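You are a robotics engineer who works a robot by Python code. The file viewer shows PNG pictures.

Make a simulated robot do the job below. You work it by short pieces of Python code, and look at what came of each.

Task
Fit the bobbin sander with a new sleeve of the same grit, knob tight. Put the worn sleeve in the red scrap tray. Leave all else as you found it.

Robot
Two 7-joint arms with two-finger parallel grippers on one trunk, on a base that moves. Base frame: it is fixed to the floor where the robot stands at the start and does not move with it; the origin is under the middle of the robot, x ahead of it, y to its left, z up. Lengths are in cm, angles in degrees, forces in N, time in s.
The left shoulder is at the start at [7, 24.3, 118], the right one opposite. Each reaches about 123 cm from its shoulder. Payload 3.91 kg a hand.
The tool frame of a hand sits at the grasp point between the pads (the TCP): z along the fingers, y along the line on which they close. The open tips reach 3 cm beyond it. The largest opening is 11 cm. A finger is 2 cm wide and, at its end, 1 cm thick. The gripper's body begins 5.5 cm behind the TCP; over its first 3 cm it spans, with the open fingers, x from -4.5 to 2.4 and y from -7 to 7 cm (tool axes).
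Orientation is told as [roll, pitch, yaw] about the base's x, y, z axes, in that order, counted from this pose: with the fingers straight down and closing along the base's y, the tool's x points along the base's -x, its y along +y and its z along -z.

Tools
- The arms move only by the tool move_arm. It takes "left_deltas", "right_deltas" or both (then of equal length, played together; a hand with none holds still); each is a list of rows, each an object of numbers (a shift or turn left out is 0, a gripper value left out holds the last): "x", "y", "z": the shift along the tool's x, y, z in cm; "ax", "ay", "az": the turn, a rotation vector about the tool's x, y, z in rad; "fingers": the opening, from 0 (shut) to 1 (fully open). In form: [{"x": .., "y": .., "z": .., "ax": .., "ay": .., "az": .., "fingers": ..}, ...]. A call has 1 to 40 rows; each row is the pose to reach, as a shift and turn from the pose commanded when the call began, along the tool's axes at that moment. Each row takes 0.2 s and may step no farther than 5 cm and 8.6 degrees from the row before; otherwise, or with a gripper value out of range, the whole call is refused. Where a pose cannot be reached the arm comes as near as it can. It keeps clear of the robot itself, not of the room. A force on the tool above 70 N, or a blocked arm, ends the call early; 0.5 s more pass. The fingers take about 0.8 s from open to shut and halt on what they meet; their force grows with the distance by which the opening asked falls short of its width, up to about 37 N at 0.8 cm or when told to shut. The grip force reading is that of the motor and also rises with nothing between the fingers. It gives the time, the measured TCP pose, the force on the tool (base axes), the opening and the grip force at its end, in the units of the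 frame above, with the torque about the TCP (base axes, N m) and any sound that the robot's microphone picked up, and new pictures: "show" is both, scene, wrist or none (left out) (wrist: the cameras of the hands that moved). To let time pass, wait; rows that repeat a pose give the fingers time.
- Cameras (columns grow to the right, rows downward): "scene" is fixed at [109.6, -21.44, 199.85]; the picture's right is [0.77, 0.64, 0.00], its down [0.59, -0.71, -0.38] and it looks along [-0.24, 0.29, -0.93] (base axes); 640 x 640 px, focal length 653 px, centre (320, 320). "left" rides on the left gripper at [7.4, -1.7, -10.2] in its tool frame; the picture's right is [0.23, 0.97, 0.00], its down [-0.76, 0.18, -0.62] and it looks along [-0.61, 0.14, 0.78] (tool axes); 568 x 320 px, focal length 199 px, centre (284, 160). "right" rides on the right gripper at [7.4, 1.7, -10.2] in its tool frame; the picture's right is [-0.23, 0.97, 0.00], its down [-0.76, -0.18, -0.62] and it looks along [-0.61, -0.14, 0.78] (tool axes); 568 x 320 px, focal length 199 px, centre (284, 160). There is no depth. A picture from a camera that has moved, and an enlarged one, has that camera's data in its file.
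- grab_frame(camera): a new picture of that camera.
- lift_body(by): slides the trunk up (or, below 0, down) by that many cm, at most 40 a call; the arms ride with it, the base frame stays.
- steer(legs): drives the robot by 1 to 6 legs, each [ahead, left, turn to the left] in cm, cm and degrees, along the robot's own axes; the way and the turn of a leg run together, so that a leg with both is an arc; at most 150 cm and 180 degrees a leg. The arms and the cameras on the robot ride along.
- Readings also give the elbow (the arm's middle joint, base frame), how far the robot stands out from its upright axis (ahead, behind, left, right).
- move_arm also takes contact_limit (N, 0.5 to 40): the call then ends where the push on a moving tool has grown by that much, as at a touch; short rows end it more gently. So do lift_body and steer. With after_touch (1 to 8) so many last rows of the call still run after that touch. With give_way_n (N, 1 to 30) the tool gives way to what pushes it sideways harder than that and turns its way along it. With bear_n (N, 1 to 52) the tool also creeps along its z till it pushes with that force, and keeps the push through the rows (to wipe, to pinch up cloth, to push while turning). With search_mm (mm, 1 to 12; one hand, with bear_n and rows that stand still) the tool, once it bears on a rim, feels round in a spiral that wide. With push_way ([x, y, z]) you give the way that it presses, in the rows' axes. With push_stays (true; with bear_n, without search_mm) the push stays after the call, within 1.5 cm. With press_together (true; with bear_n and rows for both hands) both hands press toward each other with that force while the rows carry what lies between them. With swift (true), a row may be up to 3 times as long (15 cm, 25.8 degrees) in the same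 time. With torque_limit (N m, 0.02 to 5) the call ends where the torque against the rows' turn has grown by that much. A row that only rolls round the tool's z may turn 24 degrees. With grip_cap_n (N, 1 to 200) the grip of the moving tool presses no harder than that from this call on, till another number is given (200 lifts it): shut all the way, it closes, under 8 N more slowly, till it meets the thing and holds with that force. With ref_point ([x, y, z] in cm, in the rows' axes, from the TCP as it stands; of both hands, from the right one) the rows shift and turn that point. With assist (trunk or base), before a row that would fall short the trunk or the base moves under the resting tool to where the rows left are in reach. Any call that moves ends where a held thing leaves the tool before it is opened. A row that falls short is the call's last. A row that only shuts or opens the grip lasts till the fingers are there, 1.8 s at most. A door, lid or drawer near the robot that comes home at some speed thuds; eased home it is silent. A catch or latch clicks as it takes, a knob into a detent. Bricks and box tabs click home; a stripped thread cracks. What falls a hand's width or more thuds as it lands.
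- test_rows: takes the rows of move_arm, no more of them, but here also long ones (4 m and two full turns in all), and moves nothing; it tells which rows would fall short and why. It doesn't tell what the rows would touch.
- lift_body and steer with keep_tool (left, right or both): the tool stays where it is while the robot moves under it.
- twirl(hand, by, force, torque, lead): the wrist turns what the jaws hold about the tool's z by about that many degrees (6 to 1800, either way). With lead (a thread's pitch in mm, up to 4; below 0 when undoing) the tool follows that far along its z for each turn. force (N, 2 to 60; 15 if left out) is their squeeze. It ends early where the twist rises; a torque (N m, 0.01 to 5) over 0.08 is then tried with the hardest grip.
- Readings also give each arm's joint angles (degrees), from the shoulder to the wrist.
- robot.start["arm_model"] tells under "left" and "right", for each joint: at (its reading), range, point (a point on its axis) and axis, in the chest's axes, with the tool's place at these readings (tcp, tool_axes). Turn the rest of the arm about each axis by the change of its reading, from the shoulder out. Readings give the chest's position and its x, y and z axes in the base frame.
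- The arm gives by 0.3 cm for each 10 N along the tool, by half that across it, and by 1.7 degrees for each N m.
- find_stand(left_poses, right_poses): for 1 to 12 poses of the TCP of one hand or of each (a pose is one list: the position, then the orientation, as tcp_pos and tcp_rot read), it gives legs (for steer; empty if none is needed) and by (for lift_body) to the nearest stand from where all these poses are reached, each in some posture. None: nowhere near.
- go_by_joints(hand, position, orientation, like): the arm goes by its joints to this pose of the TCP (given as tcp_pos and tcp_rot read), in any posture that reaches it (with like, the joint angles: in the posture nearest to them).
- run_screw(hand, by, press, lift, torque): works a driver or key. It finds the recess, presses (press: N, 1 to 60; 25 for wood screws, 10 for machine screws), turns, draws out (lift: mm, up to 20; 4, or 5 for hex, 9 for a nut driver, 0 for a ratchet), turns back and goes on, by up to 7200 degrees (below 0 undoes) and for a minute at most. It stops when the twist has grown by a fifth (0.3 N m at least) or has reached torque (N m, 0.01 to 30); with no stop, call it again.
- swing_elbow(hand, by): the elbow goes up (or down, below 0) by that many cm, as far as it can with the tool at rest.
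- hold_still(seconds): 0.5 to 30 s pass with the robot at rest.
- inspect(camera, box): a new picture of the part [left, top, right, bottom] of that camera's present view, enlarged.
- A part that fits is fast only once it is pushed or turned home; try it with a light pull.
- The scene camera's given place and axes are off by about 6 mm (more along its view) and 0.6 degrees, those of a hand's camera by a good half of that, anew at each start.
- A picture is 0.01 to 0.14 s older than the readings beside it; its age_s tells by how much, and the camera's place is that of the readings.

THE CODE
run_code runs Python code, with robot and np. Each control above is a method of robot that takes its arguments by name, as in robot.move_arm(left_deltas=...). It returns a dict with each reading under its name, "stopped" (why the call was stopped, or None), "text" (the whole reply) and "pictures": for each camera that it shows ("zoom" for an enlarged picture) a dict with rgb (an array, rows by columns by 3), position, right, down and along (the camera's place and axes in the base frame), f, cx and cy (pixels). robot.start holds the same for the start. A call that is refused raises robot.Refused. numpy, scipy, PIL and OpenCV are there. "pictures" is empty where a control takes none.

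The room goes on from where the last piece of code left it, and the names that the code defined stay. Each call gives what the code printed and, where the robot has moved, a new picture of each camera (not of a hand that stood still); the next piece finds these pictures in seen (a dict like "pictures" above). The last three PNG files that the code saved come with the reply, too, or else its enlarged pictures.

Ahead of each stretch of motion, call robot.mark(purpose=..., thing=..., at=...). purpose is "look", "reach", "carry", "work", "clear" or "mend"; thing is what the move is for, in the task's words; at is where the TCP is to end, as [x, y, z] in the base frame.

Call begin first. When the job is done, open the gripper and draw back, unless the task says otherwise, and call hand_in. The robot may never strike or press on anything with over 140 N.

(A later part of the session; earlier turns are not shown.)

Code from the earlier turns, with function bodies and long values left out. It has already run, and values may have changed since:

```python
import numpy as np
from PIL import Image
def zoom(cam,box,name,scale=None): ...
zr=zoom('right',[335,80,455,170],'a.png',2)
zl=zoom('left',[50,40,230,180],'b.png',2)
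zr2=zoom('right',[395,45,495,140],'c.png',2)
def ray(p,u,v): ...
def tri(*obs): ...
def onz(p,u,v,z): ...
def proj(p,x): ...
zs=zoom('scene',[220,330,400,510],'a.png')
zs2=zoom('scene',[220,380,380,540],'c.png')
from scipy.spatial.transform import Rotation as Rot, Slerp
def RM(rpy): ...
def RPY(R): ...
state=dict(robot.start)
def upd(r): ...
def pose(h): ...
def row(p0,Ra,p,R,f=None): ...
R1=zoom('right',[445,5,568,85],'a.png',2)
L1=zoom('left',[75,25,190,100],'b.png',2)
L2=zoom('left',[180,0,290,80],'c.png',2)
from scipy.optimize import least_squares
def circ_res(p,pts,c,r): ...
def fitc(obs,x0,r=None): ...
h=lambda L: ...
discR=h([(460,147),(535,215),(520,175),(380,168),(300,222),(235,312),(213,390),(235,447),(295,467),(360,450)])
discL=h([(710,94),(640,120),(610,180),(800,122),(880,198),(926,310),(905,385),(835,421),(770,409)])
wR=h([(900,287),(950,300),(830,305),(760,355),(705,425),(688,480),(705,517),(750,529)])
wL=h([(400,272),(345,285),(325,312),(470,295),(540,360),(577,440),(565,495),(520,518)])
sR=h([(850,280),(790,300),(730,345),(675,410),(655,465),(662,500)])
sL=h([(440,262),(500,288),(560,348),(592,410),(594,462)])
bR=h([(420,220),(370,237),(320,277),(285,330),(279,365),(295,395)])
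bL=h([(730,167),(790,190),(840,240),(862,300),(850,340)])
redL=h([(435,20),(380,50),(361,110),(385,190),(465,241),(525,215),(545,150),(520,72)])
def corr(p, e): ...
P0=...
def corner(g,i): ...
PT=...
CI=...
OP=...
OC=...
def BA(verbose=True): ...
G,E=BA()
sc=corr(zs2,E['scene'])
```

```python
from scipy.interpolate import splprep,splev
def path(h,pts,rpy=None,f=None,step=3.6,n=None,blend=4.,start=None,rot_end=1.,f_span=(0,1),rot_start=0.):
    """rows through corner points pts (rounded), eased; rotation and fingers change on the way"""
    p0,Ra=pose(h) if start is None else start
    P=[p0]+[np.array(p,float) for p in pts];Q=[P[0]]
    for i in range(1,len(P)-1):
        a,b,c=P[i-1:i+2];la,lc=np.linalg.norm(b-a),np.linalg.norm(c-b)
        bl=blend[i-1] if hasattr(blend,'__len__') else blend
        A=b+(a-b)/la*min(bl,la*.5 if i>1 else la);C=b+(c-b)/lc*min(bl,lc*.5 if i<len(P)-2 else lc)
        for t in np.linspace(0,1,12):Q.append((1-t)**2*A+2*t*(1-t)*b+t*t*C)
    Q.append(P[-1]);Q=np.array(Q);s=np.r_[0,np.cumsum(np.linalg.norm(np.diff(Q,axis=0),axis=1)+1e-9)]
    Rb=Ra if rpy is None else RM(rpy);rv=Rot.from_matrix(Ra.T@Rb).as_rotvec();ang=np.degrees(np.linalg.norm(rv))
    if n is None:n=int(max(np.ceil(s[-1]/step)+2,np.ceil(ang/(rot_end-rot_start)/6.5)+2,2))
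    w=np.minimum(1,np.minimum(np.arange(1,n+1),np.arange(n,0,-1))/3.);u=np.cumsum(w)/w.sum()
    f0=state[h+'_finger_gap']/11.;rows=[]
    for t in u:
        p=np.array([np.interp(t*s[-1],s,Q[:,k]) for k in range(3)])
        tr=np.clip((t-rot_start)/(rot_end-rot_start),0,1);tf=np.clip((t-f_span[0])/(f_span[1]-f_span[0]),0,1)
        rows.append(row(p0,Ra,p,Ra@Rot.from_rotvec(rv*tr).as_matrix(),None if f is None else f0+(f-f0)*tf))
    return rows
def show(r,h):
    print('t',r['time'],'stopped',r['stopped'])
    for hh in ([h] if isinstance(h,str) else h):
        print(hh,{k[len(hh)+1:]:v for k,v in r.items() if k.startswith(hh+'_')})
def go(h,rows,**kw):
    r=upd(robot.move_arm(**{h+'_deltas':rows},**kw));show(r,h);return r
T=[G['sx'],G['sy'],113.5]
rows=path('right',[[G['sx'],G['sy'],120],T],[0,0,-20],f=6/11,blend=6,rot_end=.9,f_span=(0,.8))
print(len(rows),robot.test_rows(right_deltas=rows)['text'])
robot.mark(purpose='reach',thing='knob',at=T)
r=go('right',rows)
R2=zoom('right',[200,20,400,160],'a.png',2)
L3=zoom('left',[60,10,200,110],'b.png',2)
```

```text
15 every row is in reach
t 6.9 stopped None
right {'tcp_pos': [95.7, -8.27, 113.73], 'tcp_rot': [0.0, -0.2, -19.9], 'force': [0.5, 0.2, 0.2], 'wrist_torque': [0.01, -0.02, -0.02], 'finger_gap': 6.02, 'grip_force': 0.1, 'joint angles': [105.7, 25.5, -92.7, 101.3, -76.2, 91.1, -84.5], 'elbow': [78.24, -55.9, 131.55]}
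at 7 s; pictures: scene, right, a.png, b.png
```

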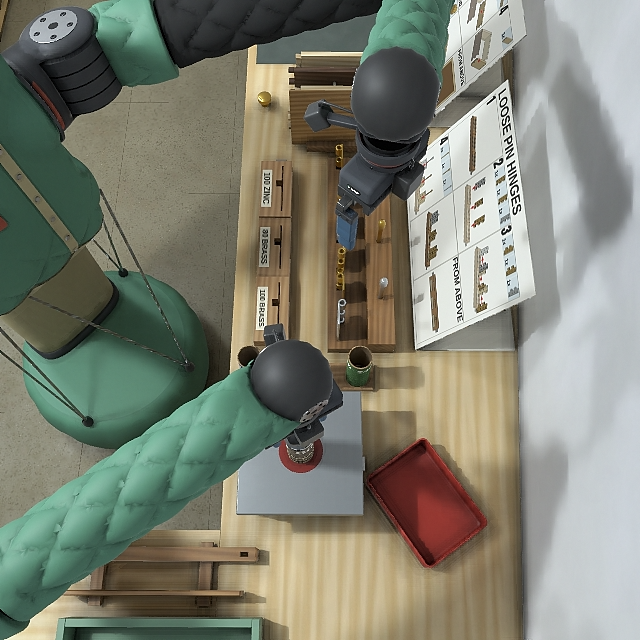

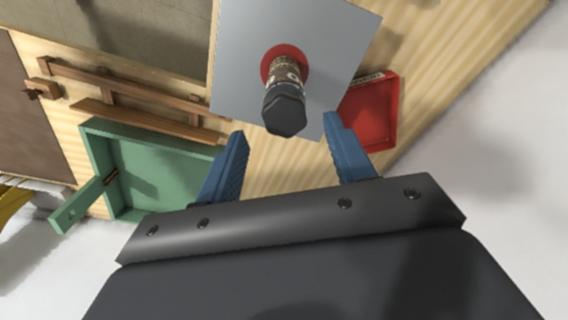

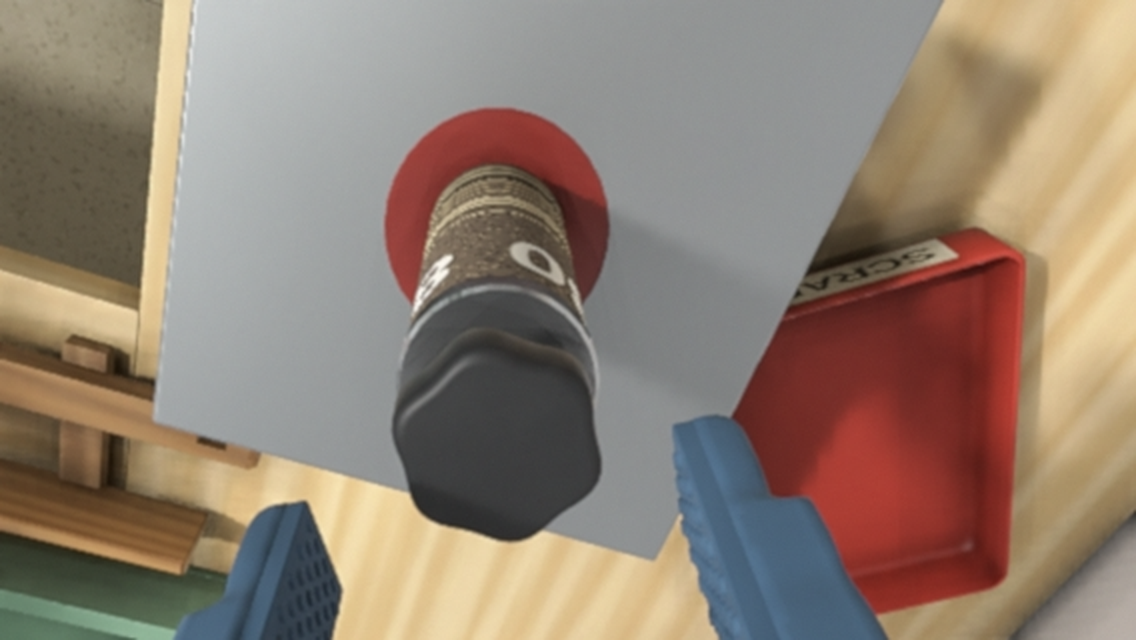

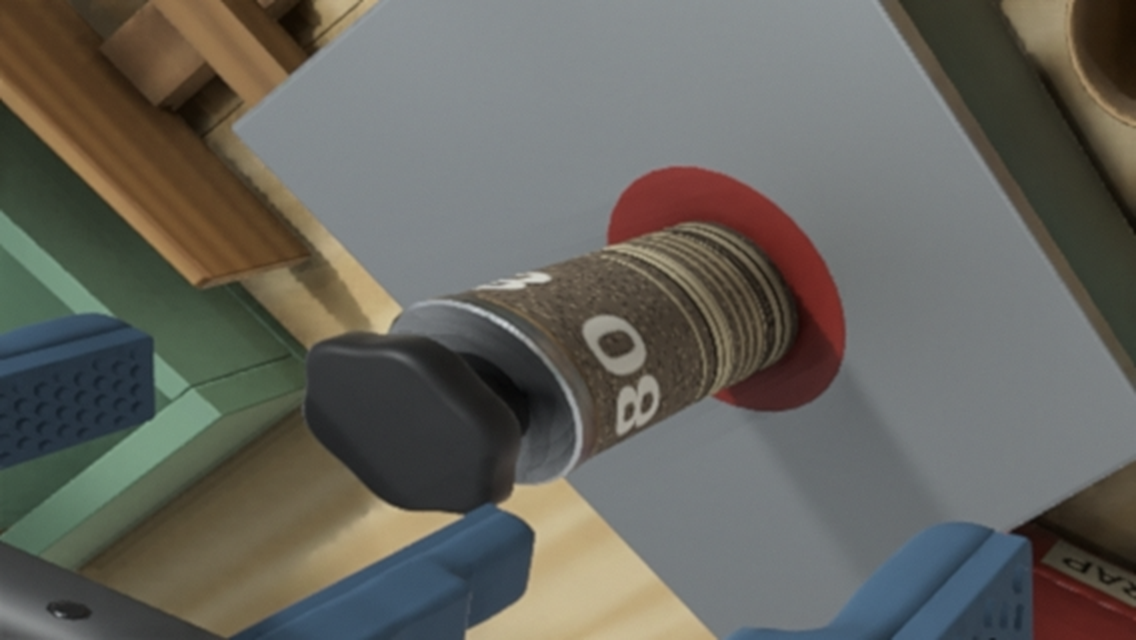

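```python
pR,RR=pose('right');gap=state['right_finger_gap']
P0.update(w=0.7)
def tip(p,R,gap,sx,sy): return lambda g:p+R@np.array([sx*g['w'],sy*gap/2,3.0])
PT.update(t1=tip(pR,RR,gap,1,-1),t2=tip(pR,RR,gap,-1,-1),t3=tip(pR,RR,gap,1,1))
OP+=[('right',R2,'c3',154/2,421/2),('right',R2,'c2',655/2,560/2),('right',R2,'knob',498/2,443/2),
     ('right',R2,'t1',304/2,502/2),('right',R2,'t2',342/2,592/2),('right',R2,'t3',673/2,425/2),
     ('left',L3,'t1',153/2,335/2),('left',L3,'t2',153/2,417/2),('left',L3,'t3',491/2,505/2)]
OC+=[('right',R2,'disc',h([(497,107),(440,126),(400,168),(385,225),(398,280),(560,130),(598,178),(609,225),(597,275)])),
     ('right',R2,'wash',h([(497,287),(450,298),(415,330),(399,375),(550,302),(585,340),(598,385)]))]
G,E=BA()
for n in('t1','t2','t3'): print(n,proj(corr(R2,E['right']),PT[n](G))*2,proj(corr(L3,E['left']),PT[n](G))*2)
q=corr(R2,E['right'])
pp=[onz(q,u/2,v/2,G['zk']-.25) for u,v in [(487,340),(585,375),(601,478),(515,541),(418,510),(393,420)]]
print(np.mean(pp,0))
for x in pp:
    x=x-np.mean(pp,0);print(np.degrees(np.arctan2(x[1],x[0])).round(1),np.hypot(x[0],x[1]).round(2))
```

```text
{'sx': (95.94, 0.07), 'sy': (-8.32, 0.09), 'zt': (93.37, 0.14), 'yaw': (39.84, 0.11), 'half': (9.9, 0.02), 'rd': (3.55, 0.03), 'zs': (104.61, 0.15), 'rs': (2.12, 0.05), 'zw': (105.4, 0.13), 'rw': (2.17, 0.04), 'zk': (108.54, 0.12), 'rx': (86.07, 0.09), 'ry': (4.29, 0.1), 'zn': (93.23, 0.15), 'bx': (78.75, 0.09), 'by': (-1.82, 0.1), 'gx': (93.32, 0.09), 'gy': (10.37, 0.1), 'boltx': (78.36, 0.11), 'bolty': (4.26, 0.15), 'boltz': (81.48, 0.26), 'w': (0.94, 0.04)}
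{'scene': array([-0.61,  0.18, -0.54,  0.36,  0.35,  0.5 ]), 'left': array([ 0.16,  0.23, -0.36, -0.11,  0.4 ,  0.63]), 'right': array([ 0.03,  0.47, -0.41, -0.24, -0.04, -0.38])}
rms 0.5704787839528406 max 3.3473583889694236
t1 [306.94303476 496.34407601] [153.12103889 339.50965455]
t2 [342.71018906 586.17087489] [154.13648348 419.44059957]
t3 [668.98971258 423.48021529] [481.98330657 502.72024163]
[ 95.83166667  -8.25333333 108.29      ]
153.9 2.1
100.7 2.1
39.6 2.08
-23.6 2.12
-82.4 2.12
-138.4 2.06
at 7 s; pictures: none, as the robot has not moved
```

```python
SP=np.array([95.9,-8.3])
T=[*SP,109.3]
robot.mark(purpose='reach',thing='knob',at=T)
rows=path('right',[T],[0,0,-21],f=5/11,n=4)
rows+=[dict(rows[-1],fingers=0.)]
r=go('right',rows)
R3=zoom('right',[200,60,400,200],'a.png',2)
L4=zoom('left',[60,10,200,110],'b.png',2)
```

```text
t 9.0 stopped None
right {'tcp_pos': [95.86, -8.25, 109.27], 'tcp_rot': [-0.2, 0.0, -21.2], 'force': [-0.3, 3.5, 1.6], 'wrist_torque': [0.0, -0.01, -0.03], 'finger_gap': 4.0, 'grip_force': 36.5, 'joint angles': [103.0, 25.7, -94.0, 102.1, -78.6, 89.1, -82.9], 'elbow': [78.74, -56.04, 128.97]}
at 9 s; pictures: scene, right, a.png, b.png
```

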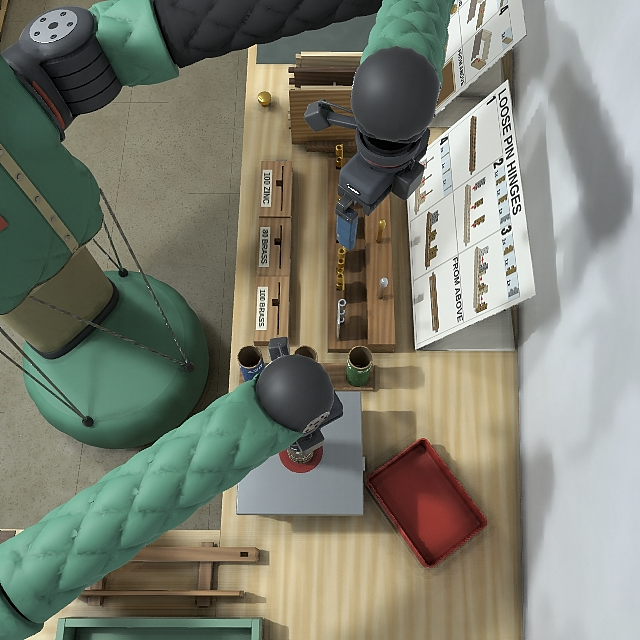

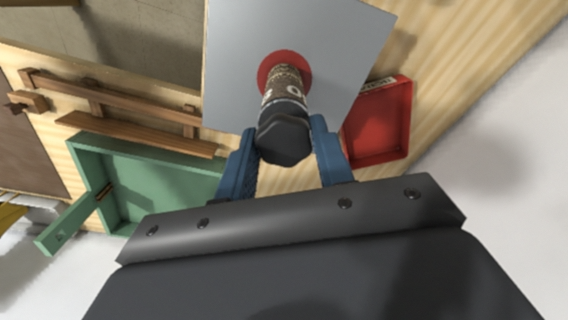

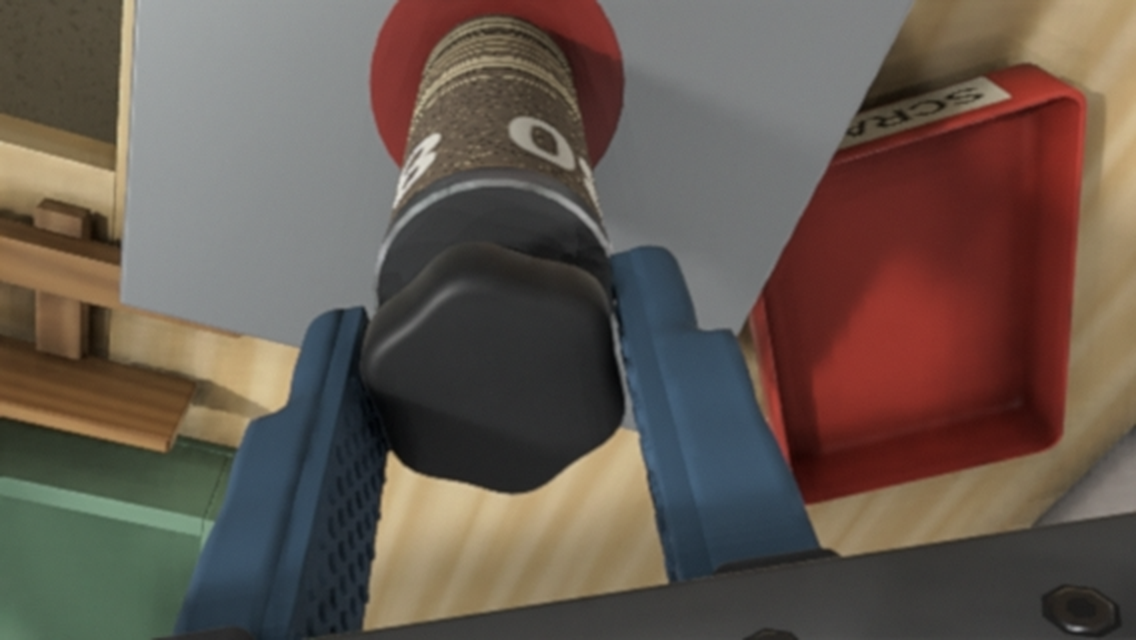

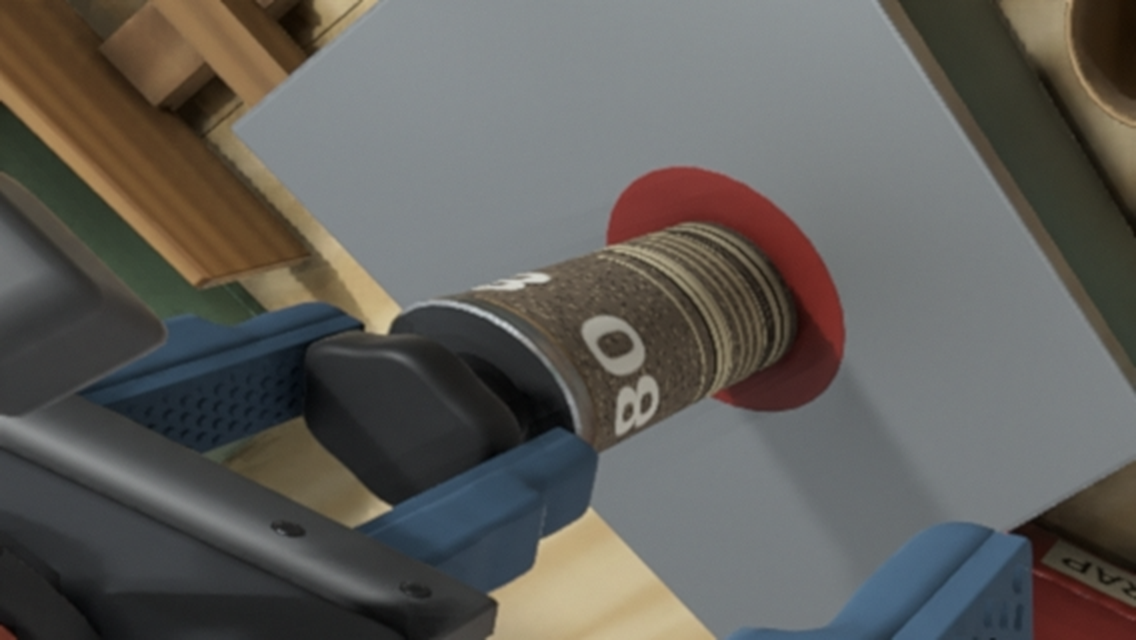

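```python
robot.mark(purpose='work',thing='knob',at=[*SP,109.3])
angs=[3,7,12,18,26,36,48,60]
rows=[dict(az=-np.radians(a),y=0.05*0,z=-0.15*a/360) for a in angs]
r=go('right',rows,torque_limit=1.2);print(r['text'])
L4=zoom('left',[60,10,200,110],'b.png',2)
R3=zoom('right',[200,60,400,200],'a.png',2)
```

```text
t 11.0 stopped None
right {'tcp_pos': [95.76, -8.06, 109.38], 'tcp_rot': [-0.2, 0.2, 38.9], 'force': [3.3, 4.7, 3.1], 'wrist_torque': [-0.19, -0.2, -0.06], 'finger_gap': 4.0, 'grip_force': 37.5, 'joint angles': [100.4, 25.7, -91.0, 102.2, -80.7, 91.4, -142.2], 'elbow': [79.23, -56.21, 127.23]}
time: 11.0
left_tcp_pos: [87.8, 17.4, 129.22]
left_tcp_rot: [-0.1, 0.2, 0.1]
left_force: [0.0, 0.0, -0.9]
left_wrist_torque: [-0.03, 0.01, -0.01]
left_finger_gap: 11.01
left_grip_force: 0.1
left_joint angles: [102.1, 55.0, -69.2, 111.8, 108.9, -115.2, 62.3]
left_elbow: [62.72, 55.02, 126.74]
right_tcp_pos: [95.76, -8.06, 109.38]
right_tcp_rot: [-0.2, 0.2, 38.9]
right_force: [3.3, 4.7, 3.1]
right_wrist_torque: [-0.19, -0.2, -0.06]
right_finger_gap: 4.0
right_grip_force: 37.5
right_joint angles: [100.4, 25.7, -91.0, 102.2, -80.7, 91.4, -142.2]
right_elbow: [79.23, -56.21, 127.23]
right joints allow a turn about the tool's z of: [340.0, -30.0]
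trunk travel left (down, up): [-62.5, 31.5]
robot x, y, heading: [22.96, -11.82, 0.1]
stands out: [78.3, 27.0, 76.2, 51.3]
chest position: [24.05, -11.38, 118.1]
chest axes: [[0.9999, 0.0012, -0.0102], [-0.0013, 1.0, -0.0029], [0.0102, 0.0029, 0.9999]]
at 11 s; pictures: scene, right, b.png, a.png
```

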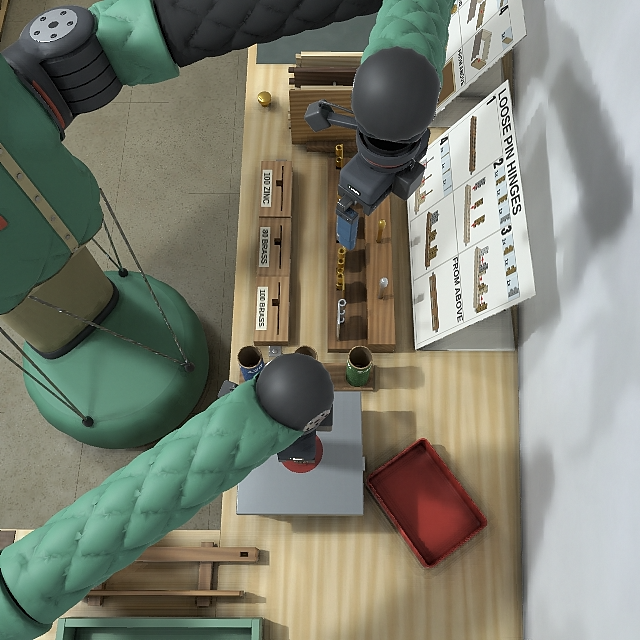

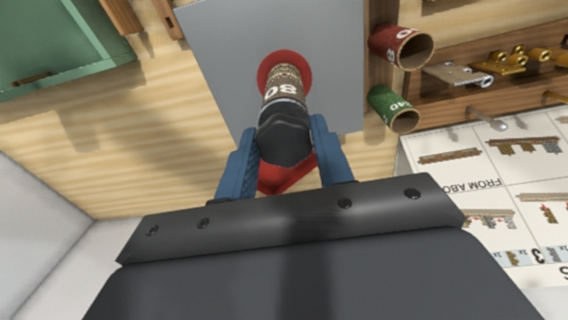

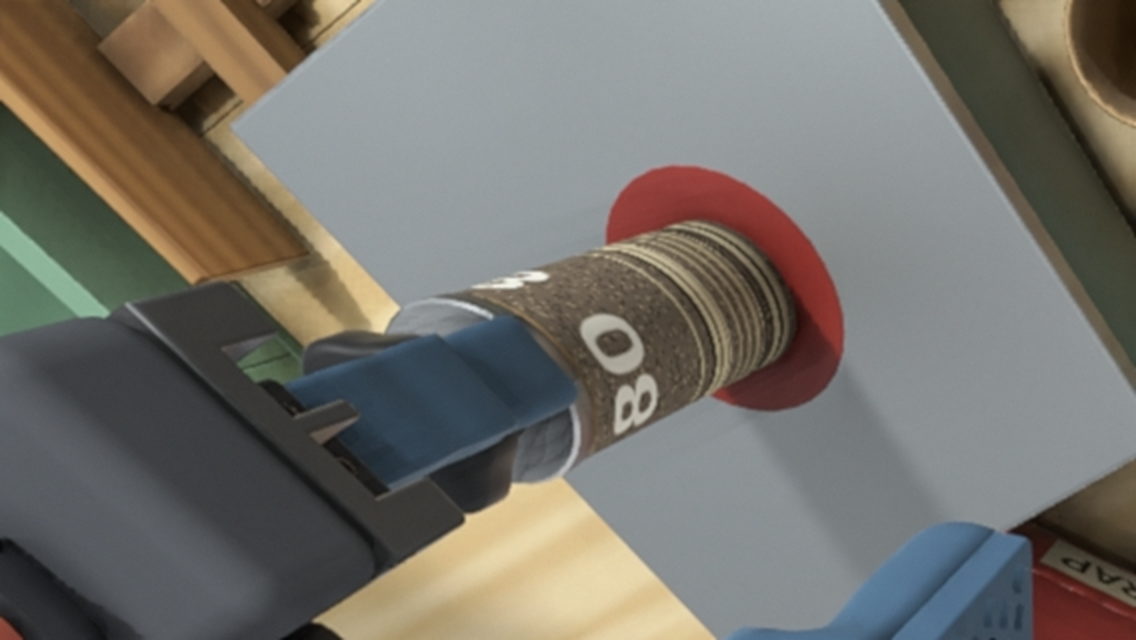

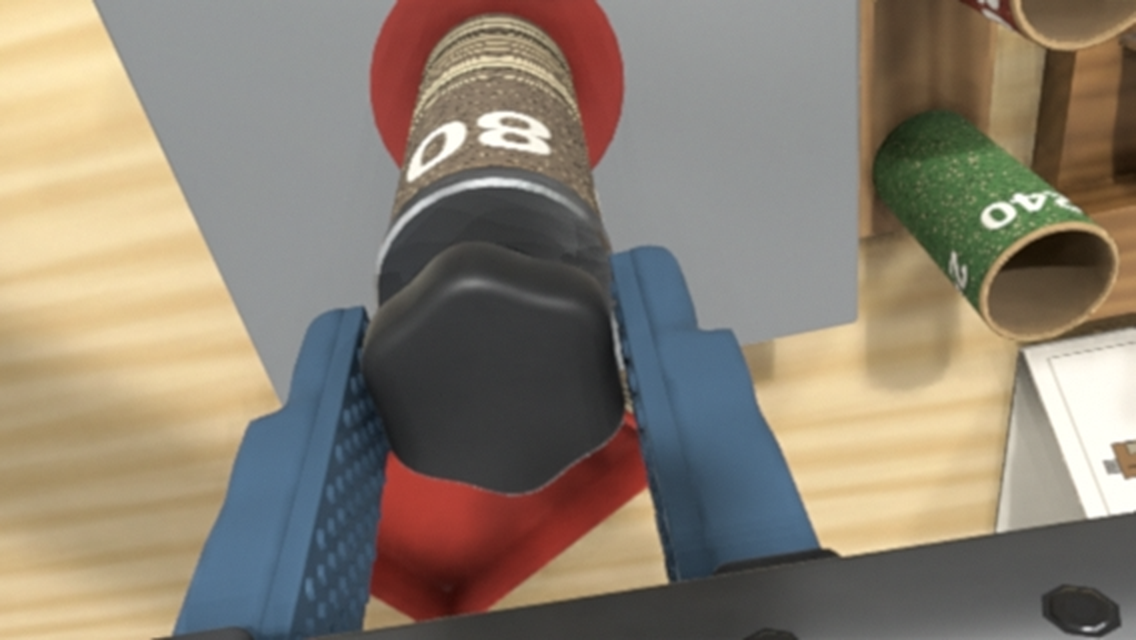

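```python
robot.mark(purpose='work',thing='knob',at=[95.7,-8.2,109.8])
r=upd(robot.twirl(hand='right',by=-720,force=20,lead=-2));print(r['text'])
L4=zoom('left',[60,10,200,110],'b.png',2)
R3=zoom('right',[200,60,400,200],'a.png',2)
```

```text
time: 67.8
left_tcp_pos: [87.75, 17.28, 129.28]
left_tcp_rot: [-0.1, 0.2, 0.1]
left_force: [-0.2, -0.3, 0.2]
left_mean force: [-0.03, -0.01, -0.21]
left_wrist_torque: [-0.03, 0.0, -0.01]
left_finger_gap: 11.01
left_grip_force: 0.0
left_joint angles: [102.5, 54.9, -69.0, 111.4, 109.2, -115.6, 62.3]
left_elbow: [62.49, 54.56, 126.31]
right_tcp_pos: [95.65, -8.26, 109.63]
right_tcp_rot: [-1.2, 0.4, 39.5]
right_force: [-0.1, 0.0, 0.0]
right_mean force: [-0.32, -0.05, 0.03]
right_wrist_torque: [-0.02, -0.01, -0.01]
right_finger_gap: 6.14
right_grip_force: 0.0
right_joint angles: [91.4, 24.6, -78.8, 102.1, -87.5, 102.0, -141.8]
right_elbow: [80.46, -55.3, 119.35]
trunk travel left (down, up): [-62.4, 31.6]
robot x, y, heading: [22.96, -11.82, 0.1]
stands out: [78.2, 27.0, 76.0, 51.1]
chest position: [24.06, -11.54, 117.47]
chest axes: [[0.9999, 0.0011, -0.01], [-0.0011, 1.0, -0.0023], [0.01, 0.0023, 0.9999]]
fingers rolled: -720.0
strokes: 5
at 68 s; pictures: scene, right, b.png, a.png
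```

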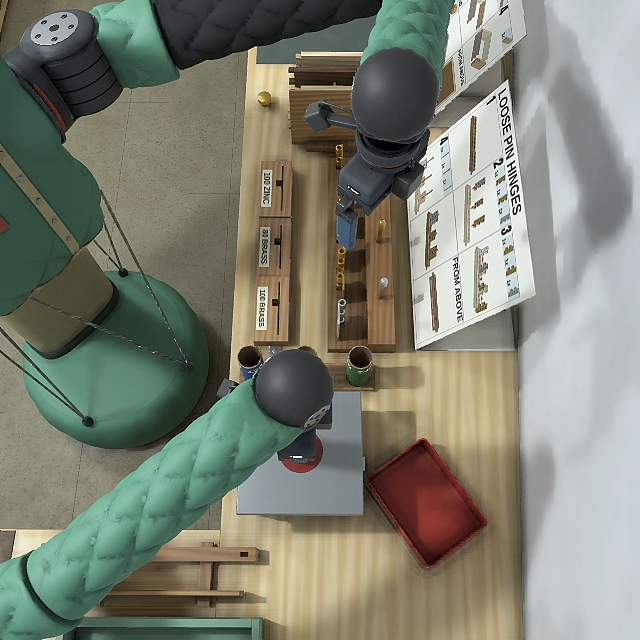

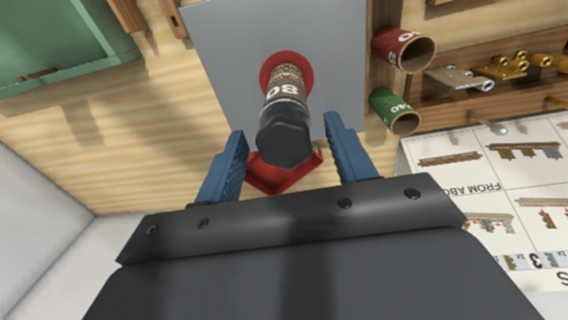

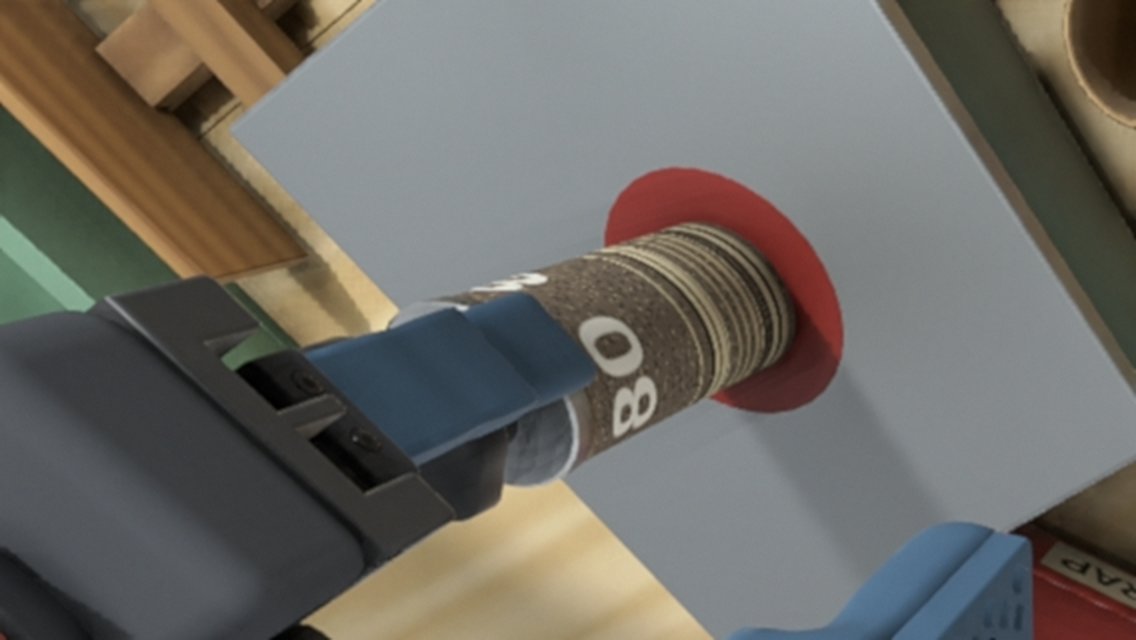

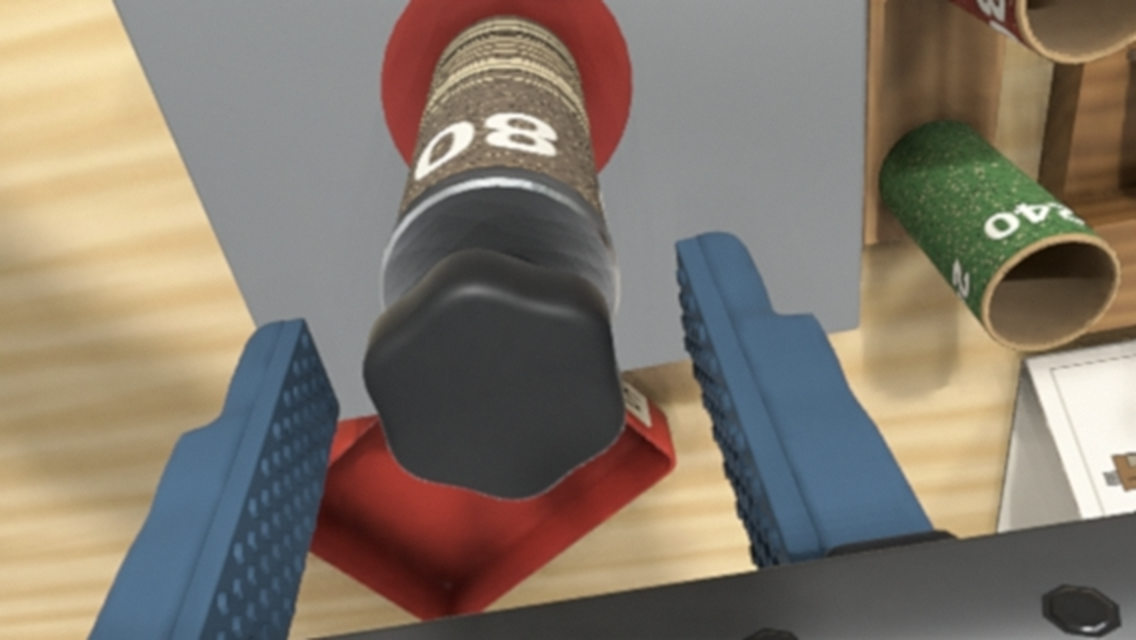

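```python
import time;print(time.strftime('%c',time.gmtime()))
robot.mark(purpose='work',thing='knob',at=[95.7,-8.2,110.4])
r=upd(robot.twirl(hand='right',by=-1800,force=20,lead=-1.5));print(r['text'])
L4=zoom('left',[60,10,200,110],'b.png',2)
R3=zoom('right',[200,60,400,200],'a.png',2)
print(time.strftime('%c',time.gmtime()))
```

```text
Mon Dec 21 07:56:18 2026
time: 126.1
left_tcp_pos: [87.85, 17.24, 129.03]
left_tcp_rot: [-0.1, 0.2, 0.1]
left_force: [-0.1, -0.5, 0.2]
left_wrist_torque: [0.05, 0.0, 0.01]
left_finger_gap: 11.01
left_grip_force: 0.0
left_joint angles: [102.7, 55.0, -69.4, 111.4, 109.3, -115.4, 62.2]
left_elbow: [62.41, 54.95, 126.42]
right_tcp_pos: [95.63, -8.3, 110.48]
right_tcp_rot: [-1.0, 0.1, 39.9]
right_force: [0.0, 0.1, -0.7]
right_wrist_torque: [-0.02, -0.02, 0.02]
right_finger_gap: 4.02
right_grip_force: 18.4
right_joint angles: [94.0, 24.9, -81.0, 102.0, -85.4, 100.1, -142.2]
right_elbow: [80.37, -55.66, 121.73]
trunk travel left (down, up): [-62.3, 31.7]
robot x, y, heading: [22.96, -11.82, 0.1]
stands out: [78.2, 27.0, 76.1, 51.3]
chest position: [24.01, -11.52, 117.44]
chest axes: [[0.9999, 0.0011, -0.01], [-0.0011, 1.0, -0.0023], [0.01, 0.0023, 0.9999]]
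fingers rolled: -720.0
strokes: 5
stopped: it has come off its thread and is still held
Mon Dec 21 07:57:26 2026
at 126 s; pictures: scene, right, b.png, a.png
```

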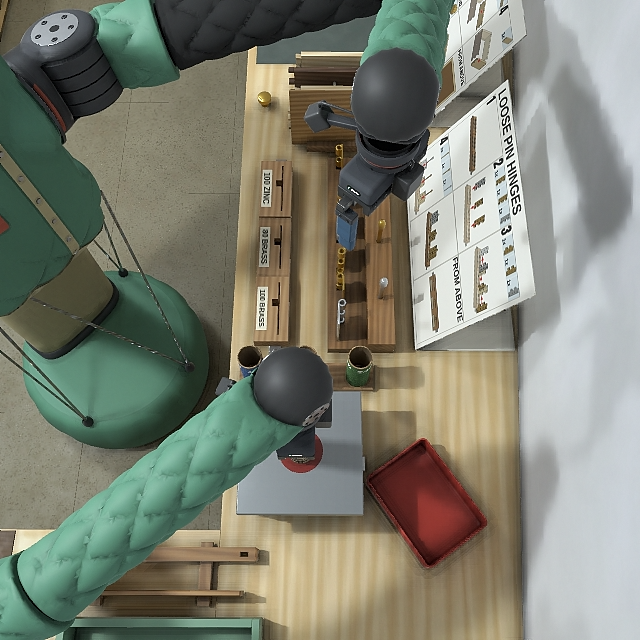

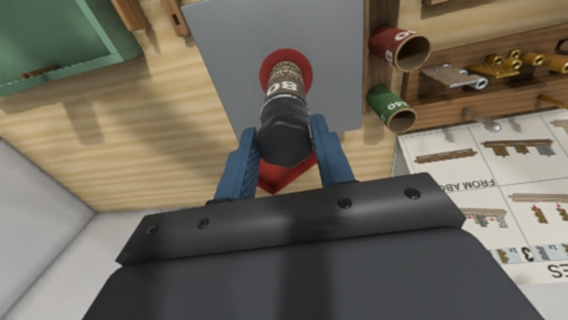

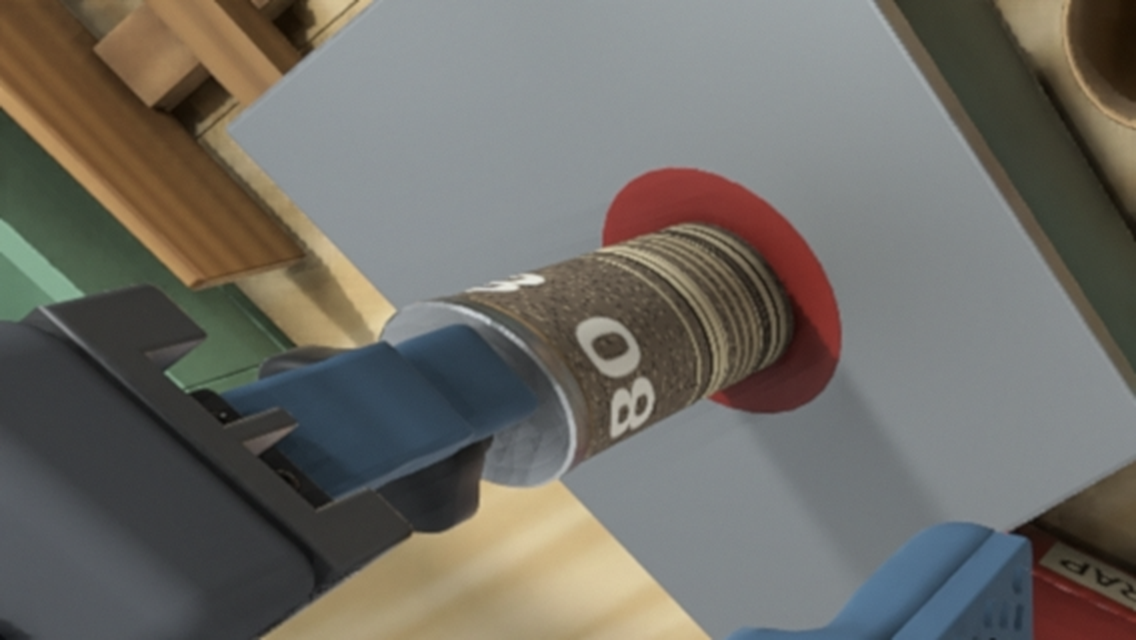

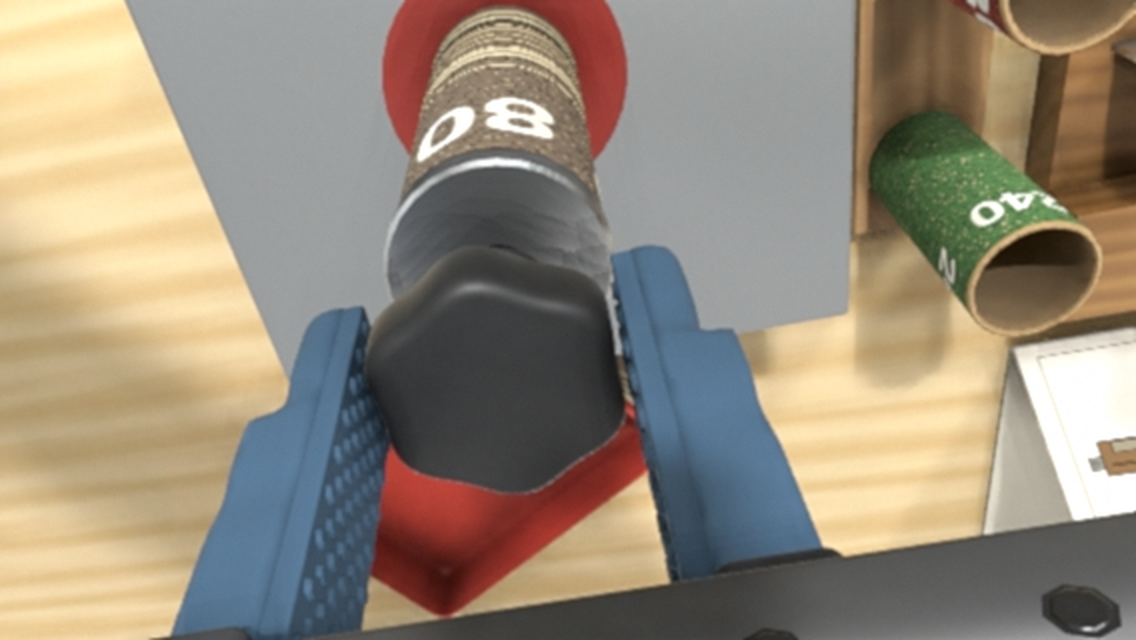

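```python
KNOB_OFF=(list(state['right_tcp_pos']),list(state['right_tcp_rot']));print(KNOB_OFF)
zh=zoom('scene',[290,80,470,260],'a.png')
import cv2
q=corr(zh,E['scene']);pL,RL=pose('left');im=zh['rgb'].copy()
def drawbox(im,q,p,R,lo,hi,col):
    c=[np.array([x,y,z]) for x in(lo[0],hi[0]) for y in(lo[1],hi[1]) for z in(lo[2],hi[2])]
    for i in range(8):
        for j in range(i):
            if np.count_nonzero(c[i]-c[j])==1:
                cv2.line(im,tuple(int(a) for a in proj(q,p+R@c[i])),tuple(int(a) for a in proj(q,p+R@c[j])),col,1)
drawbox(im,q,pL,RL,[-4.5,-7,-8.5],[2.4,7,-5.5],(255,255,0))
drawbox(im,q,pL,RL,[-1,-6.5,0],[1,-5.5,3],(255,0,0))
cv2.circle(im,tuple(int(a) for a in proj(q,pL+RL@np.array([7.4,-1.7,-10.2]))),4,(0,255,255),-1)
Image.fromarray(im).resize((1280,1280),Image.LANCZOS).save('a.png')
zh2=zoom('scene',[200,330,380,510],'b.png')
```

```text
([95.63, -8.3, 110.48], [-1.0, 0.1, 39.9])
at 126 s; pictures: a.png, b.png
```

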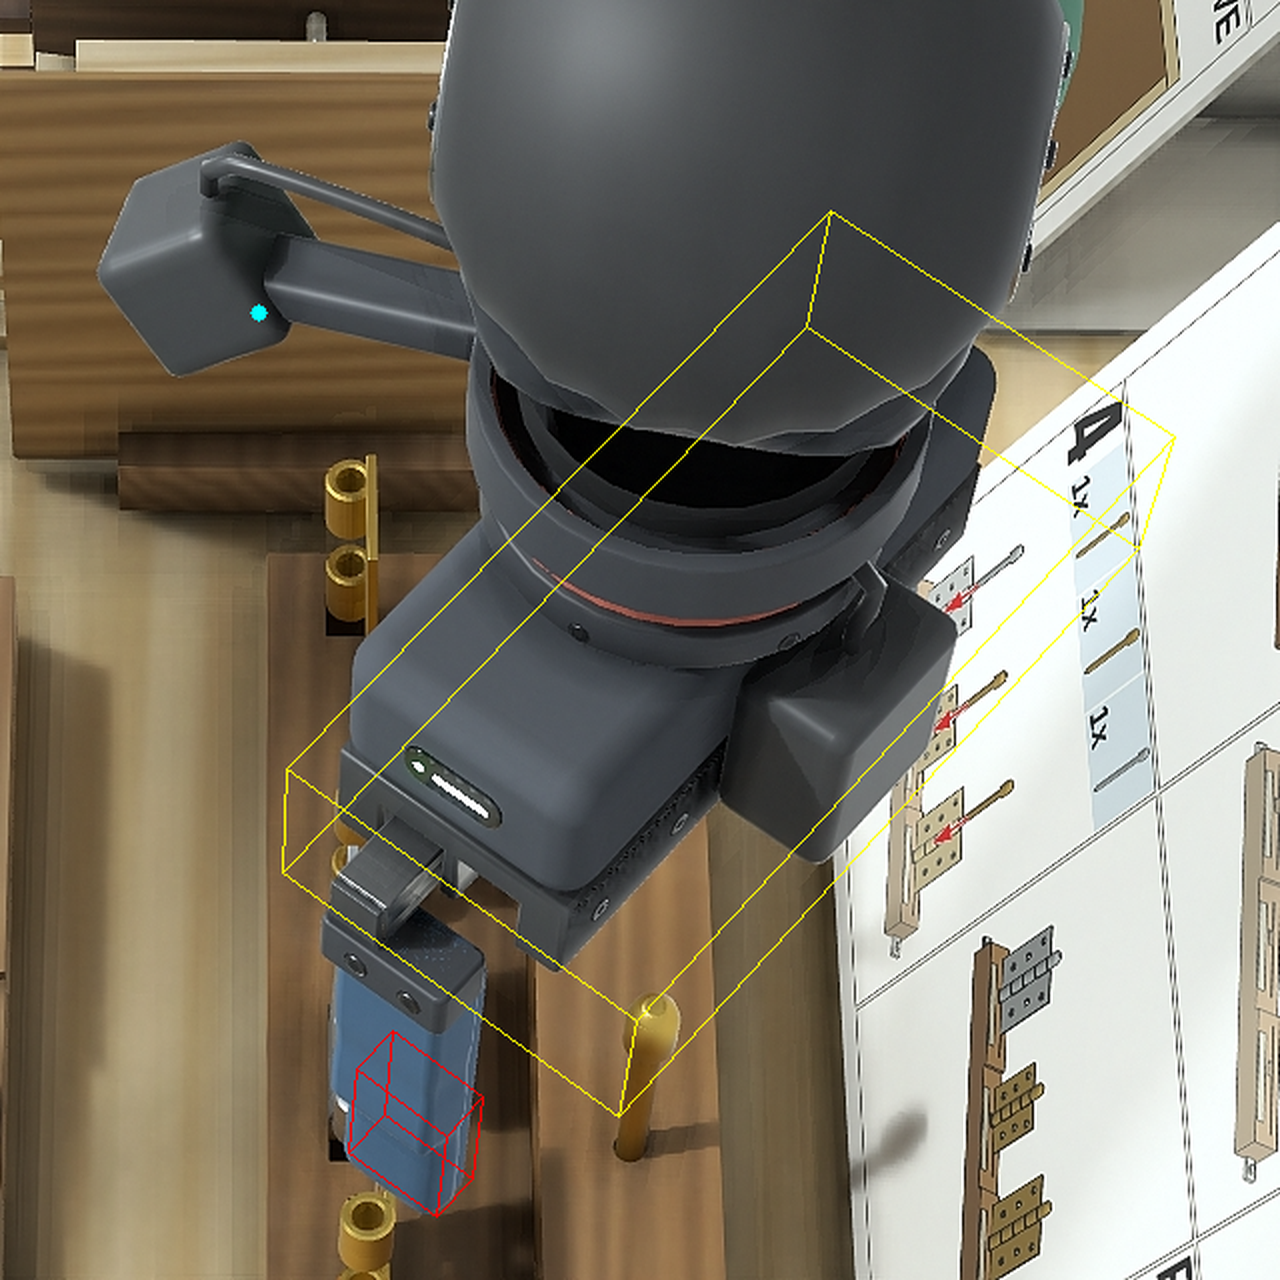

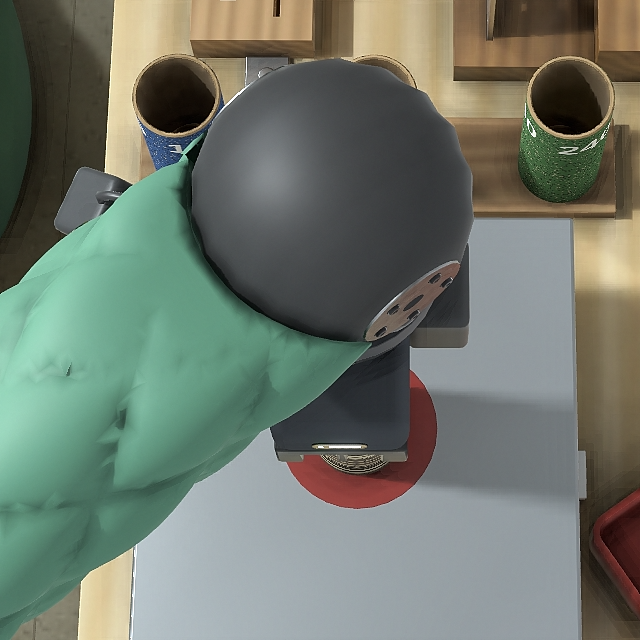

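```python
SP=np.array([95.66,-8.24])
PARK=[100,-32,118]
rr=path('right',[[95.63,-8.3,118],PARK],[0,0,40],n=14,blend=3.5,rot_start=.2)
TL=[*SP,112]
rl=path('left',[[SP[0],SP[1],119],TL],[0,0,0],f=6/11,n=12,blend=6,f_span=(0,.8))
rl=[dict(fingers=1.0)]*5+rl; rr=rr+[rr[-1]]*(len(rl)-len(rr))
(pl,Rl),(pr,Rr)=pose('left'),pose('right')
g3=lambda a:np.array([a.get(k,0) for k in 'xyz'])
print([round(float(np.linalg.norm((pl+Rl@g3(a)-pr-Rr@g3(b))[:2])),1) for a,b in zip(rl,rr)])
t=robot.test_rows(left_deltas=rl,right_deltas=rr)['text'];print(t)
if 'every row' in t:
    robot.mark(purpose='carry',thing='knob aside; left hand to the washer',at=PARK)
    r=upd(robot.move_arm(left_deltas=rl,right_deltas=rr));show(r,['left','right'])
    L5=zoom('left',[190,20,390,160],'a.png',2)
    R5=zoom('right',[380,40,540,180],'b.png',2)
```

```text
[26.7, 26.7, 26.8, 28.1, 30.6, 32.0, 32.4, 31.7, 31.1, 30.4, 29.8, 29.1, 27.6, 25.9, 24.4, 24.2, 24.2]
every row is in reach
t 130.6 stopped None
left {'tcp_pos': [95.4, -8.11, 112.09], 'tcp_rot': [0.2, -0.3, 0.1], 'force': [0.1, -0.5, 0.0], 'wrist_torque': [0.0, 0.0, 0.0], 'finger_gap': 5.98, 'grip_force': 0.2, 'joint angles': [101.6, 32.7, -89.0, 105.7, 100.5, -94.1, 73.6], 'elbow': [76.28, 38.31, 127.44]}
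right {'tcp_pos': [100.07, -31.87, 118.07], 'tcp_rot': [0.0, 0.0, 39.9], 'force': [0.0, -0.3, -0.1], 'wrist_torque': [0.01, 0.02, 0.02], 'finger_gap': 3.95, 'grip_force': 36.4, 'joint angles': [98.9, 44.4, -80.0, 101.5, -80.9, 104.1, -161.0], 'elbow': [70.58, -71.32, 124.75]}
at 131 s; pictures: scene, right, left, a.png, b.png
```

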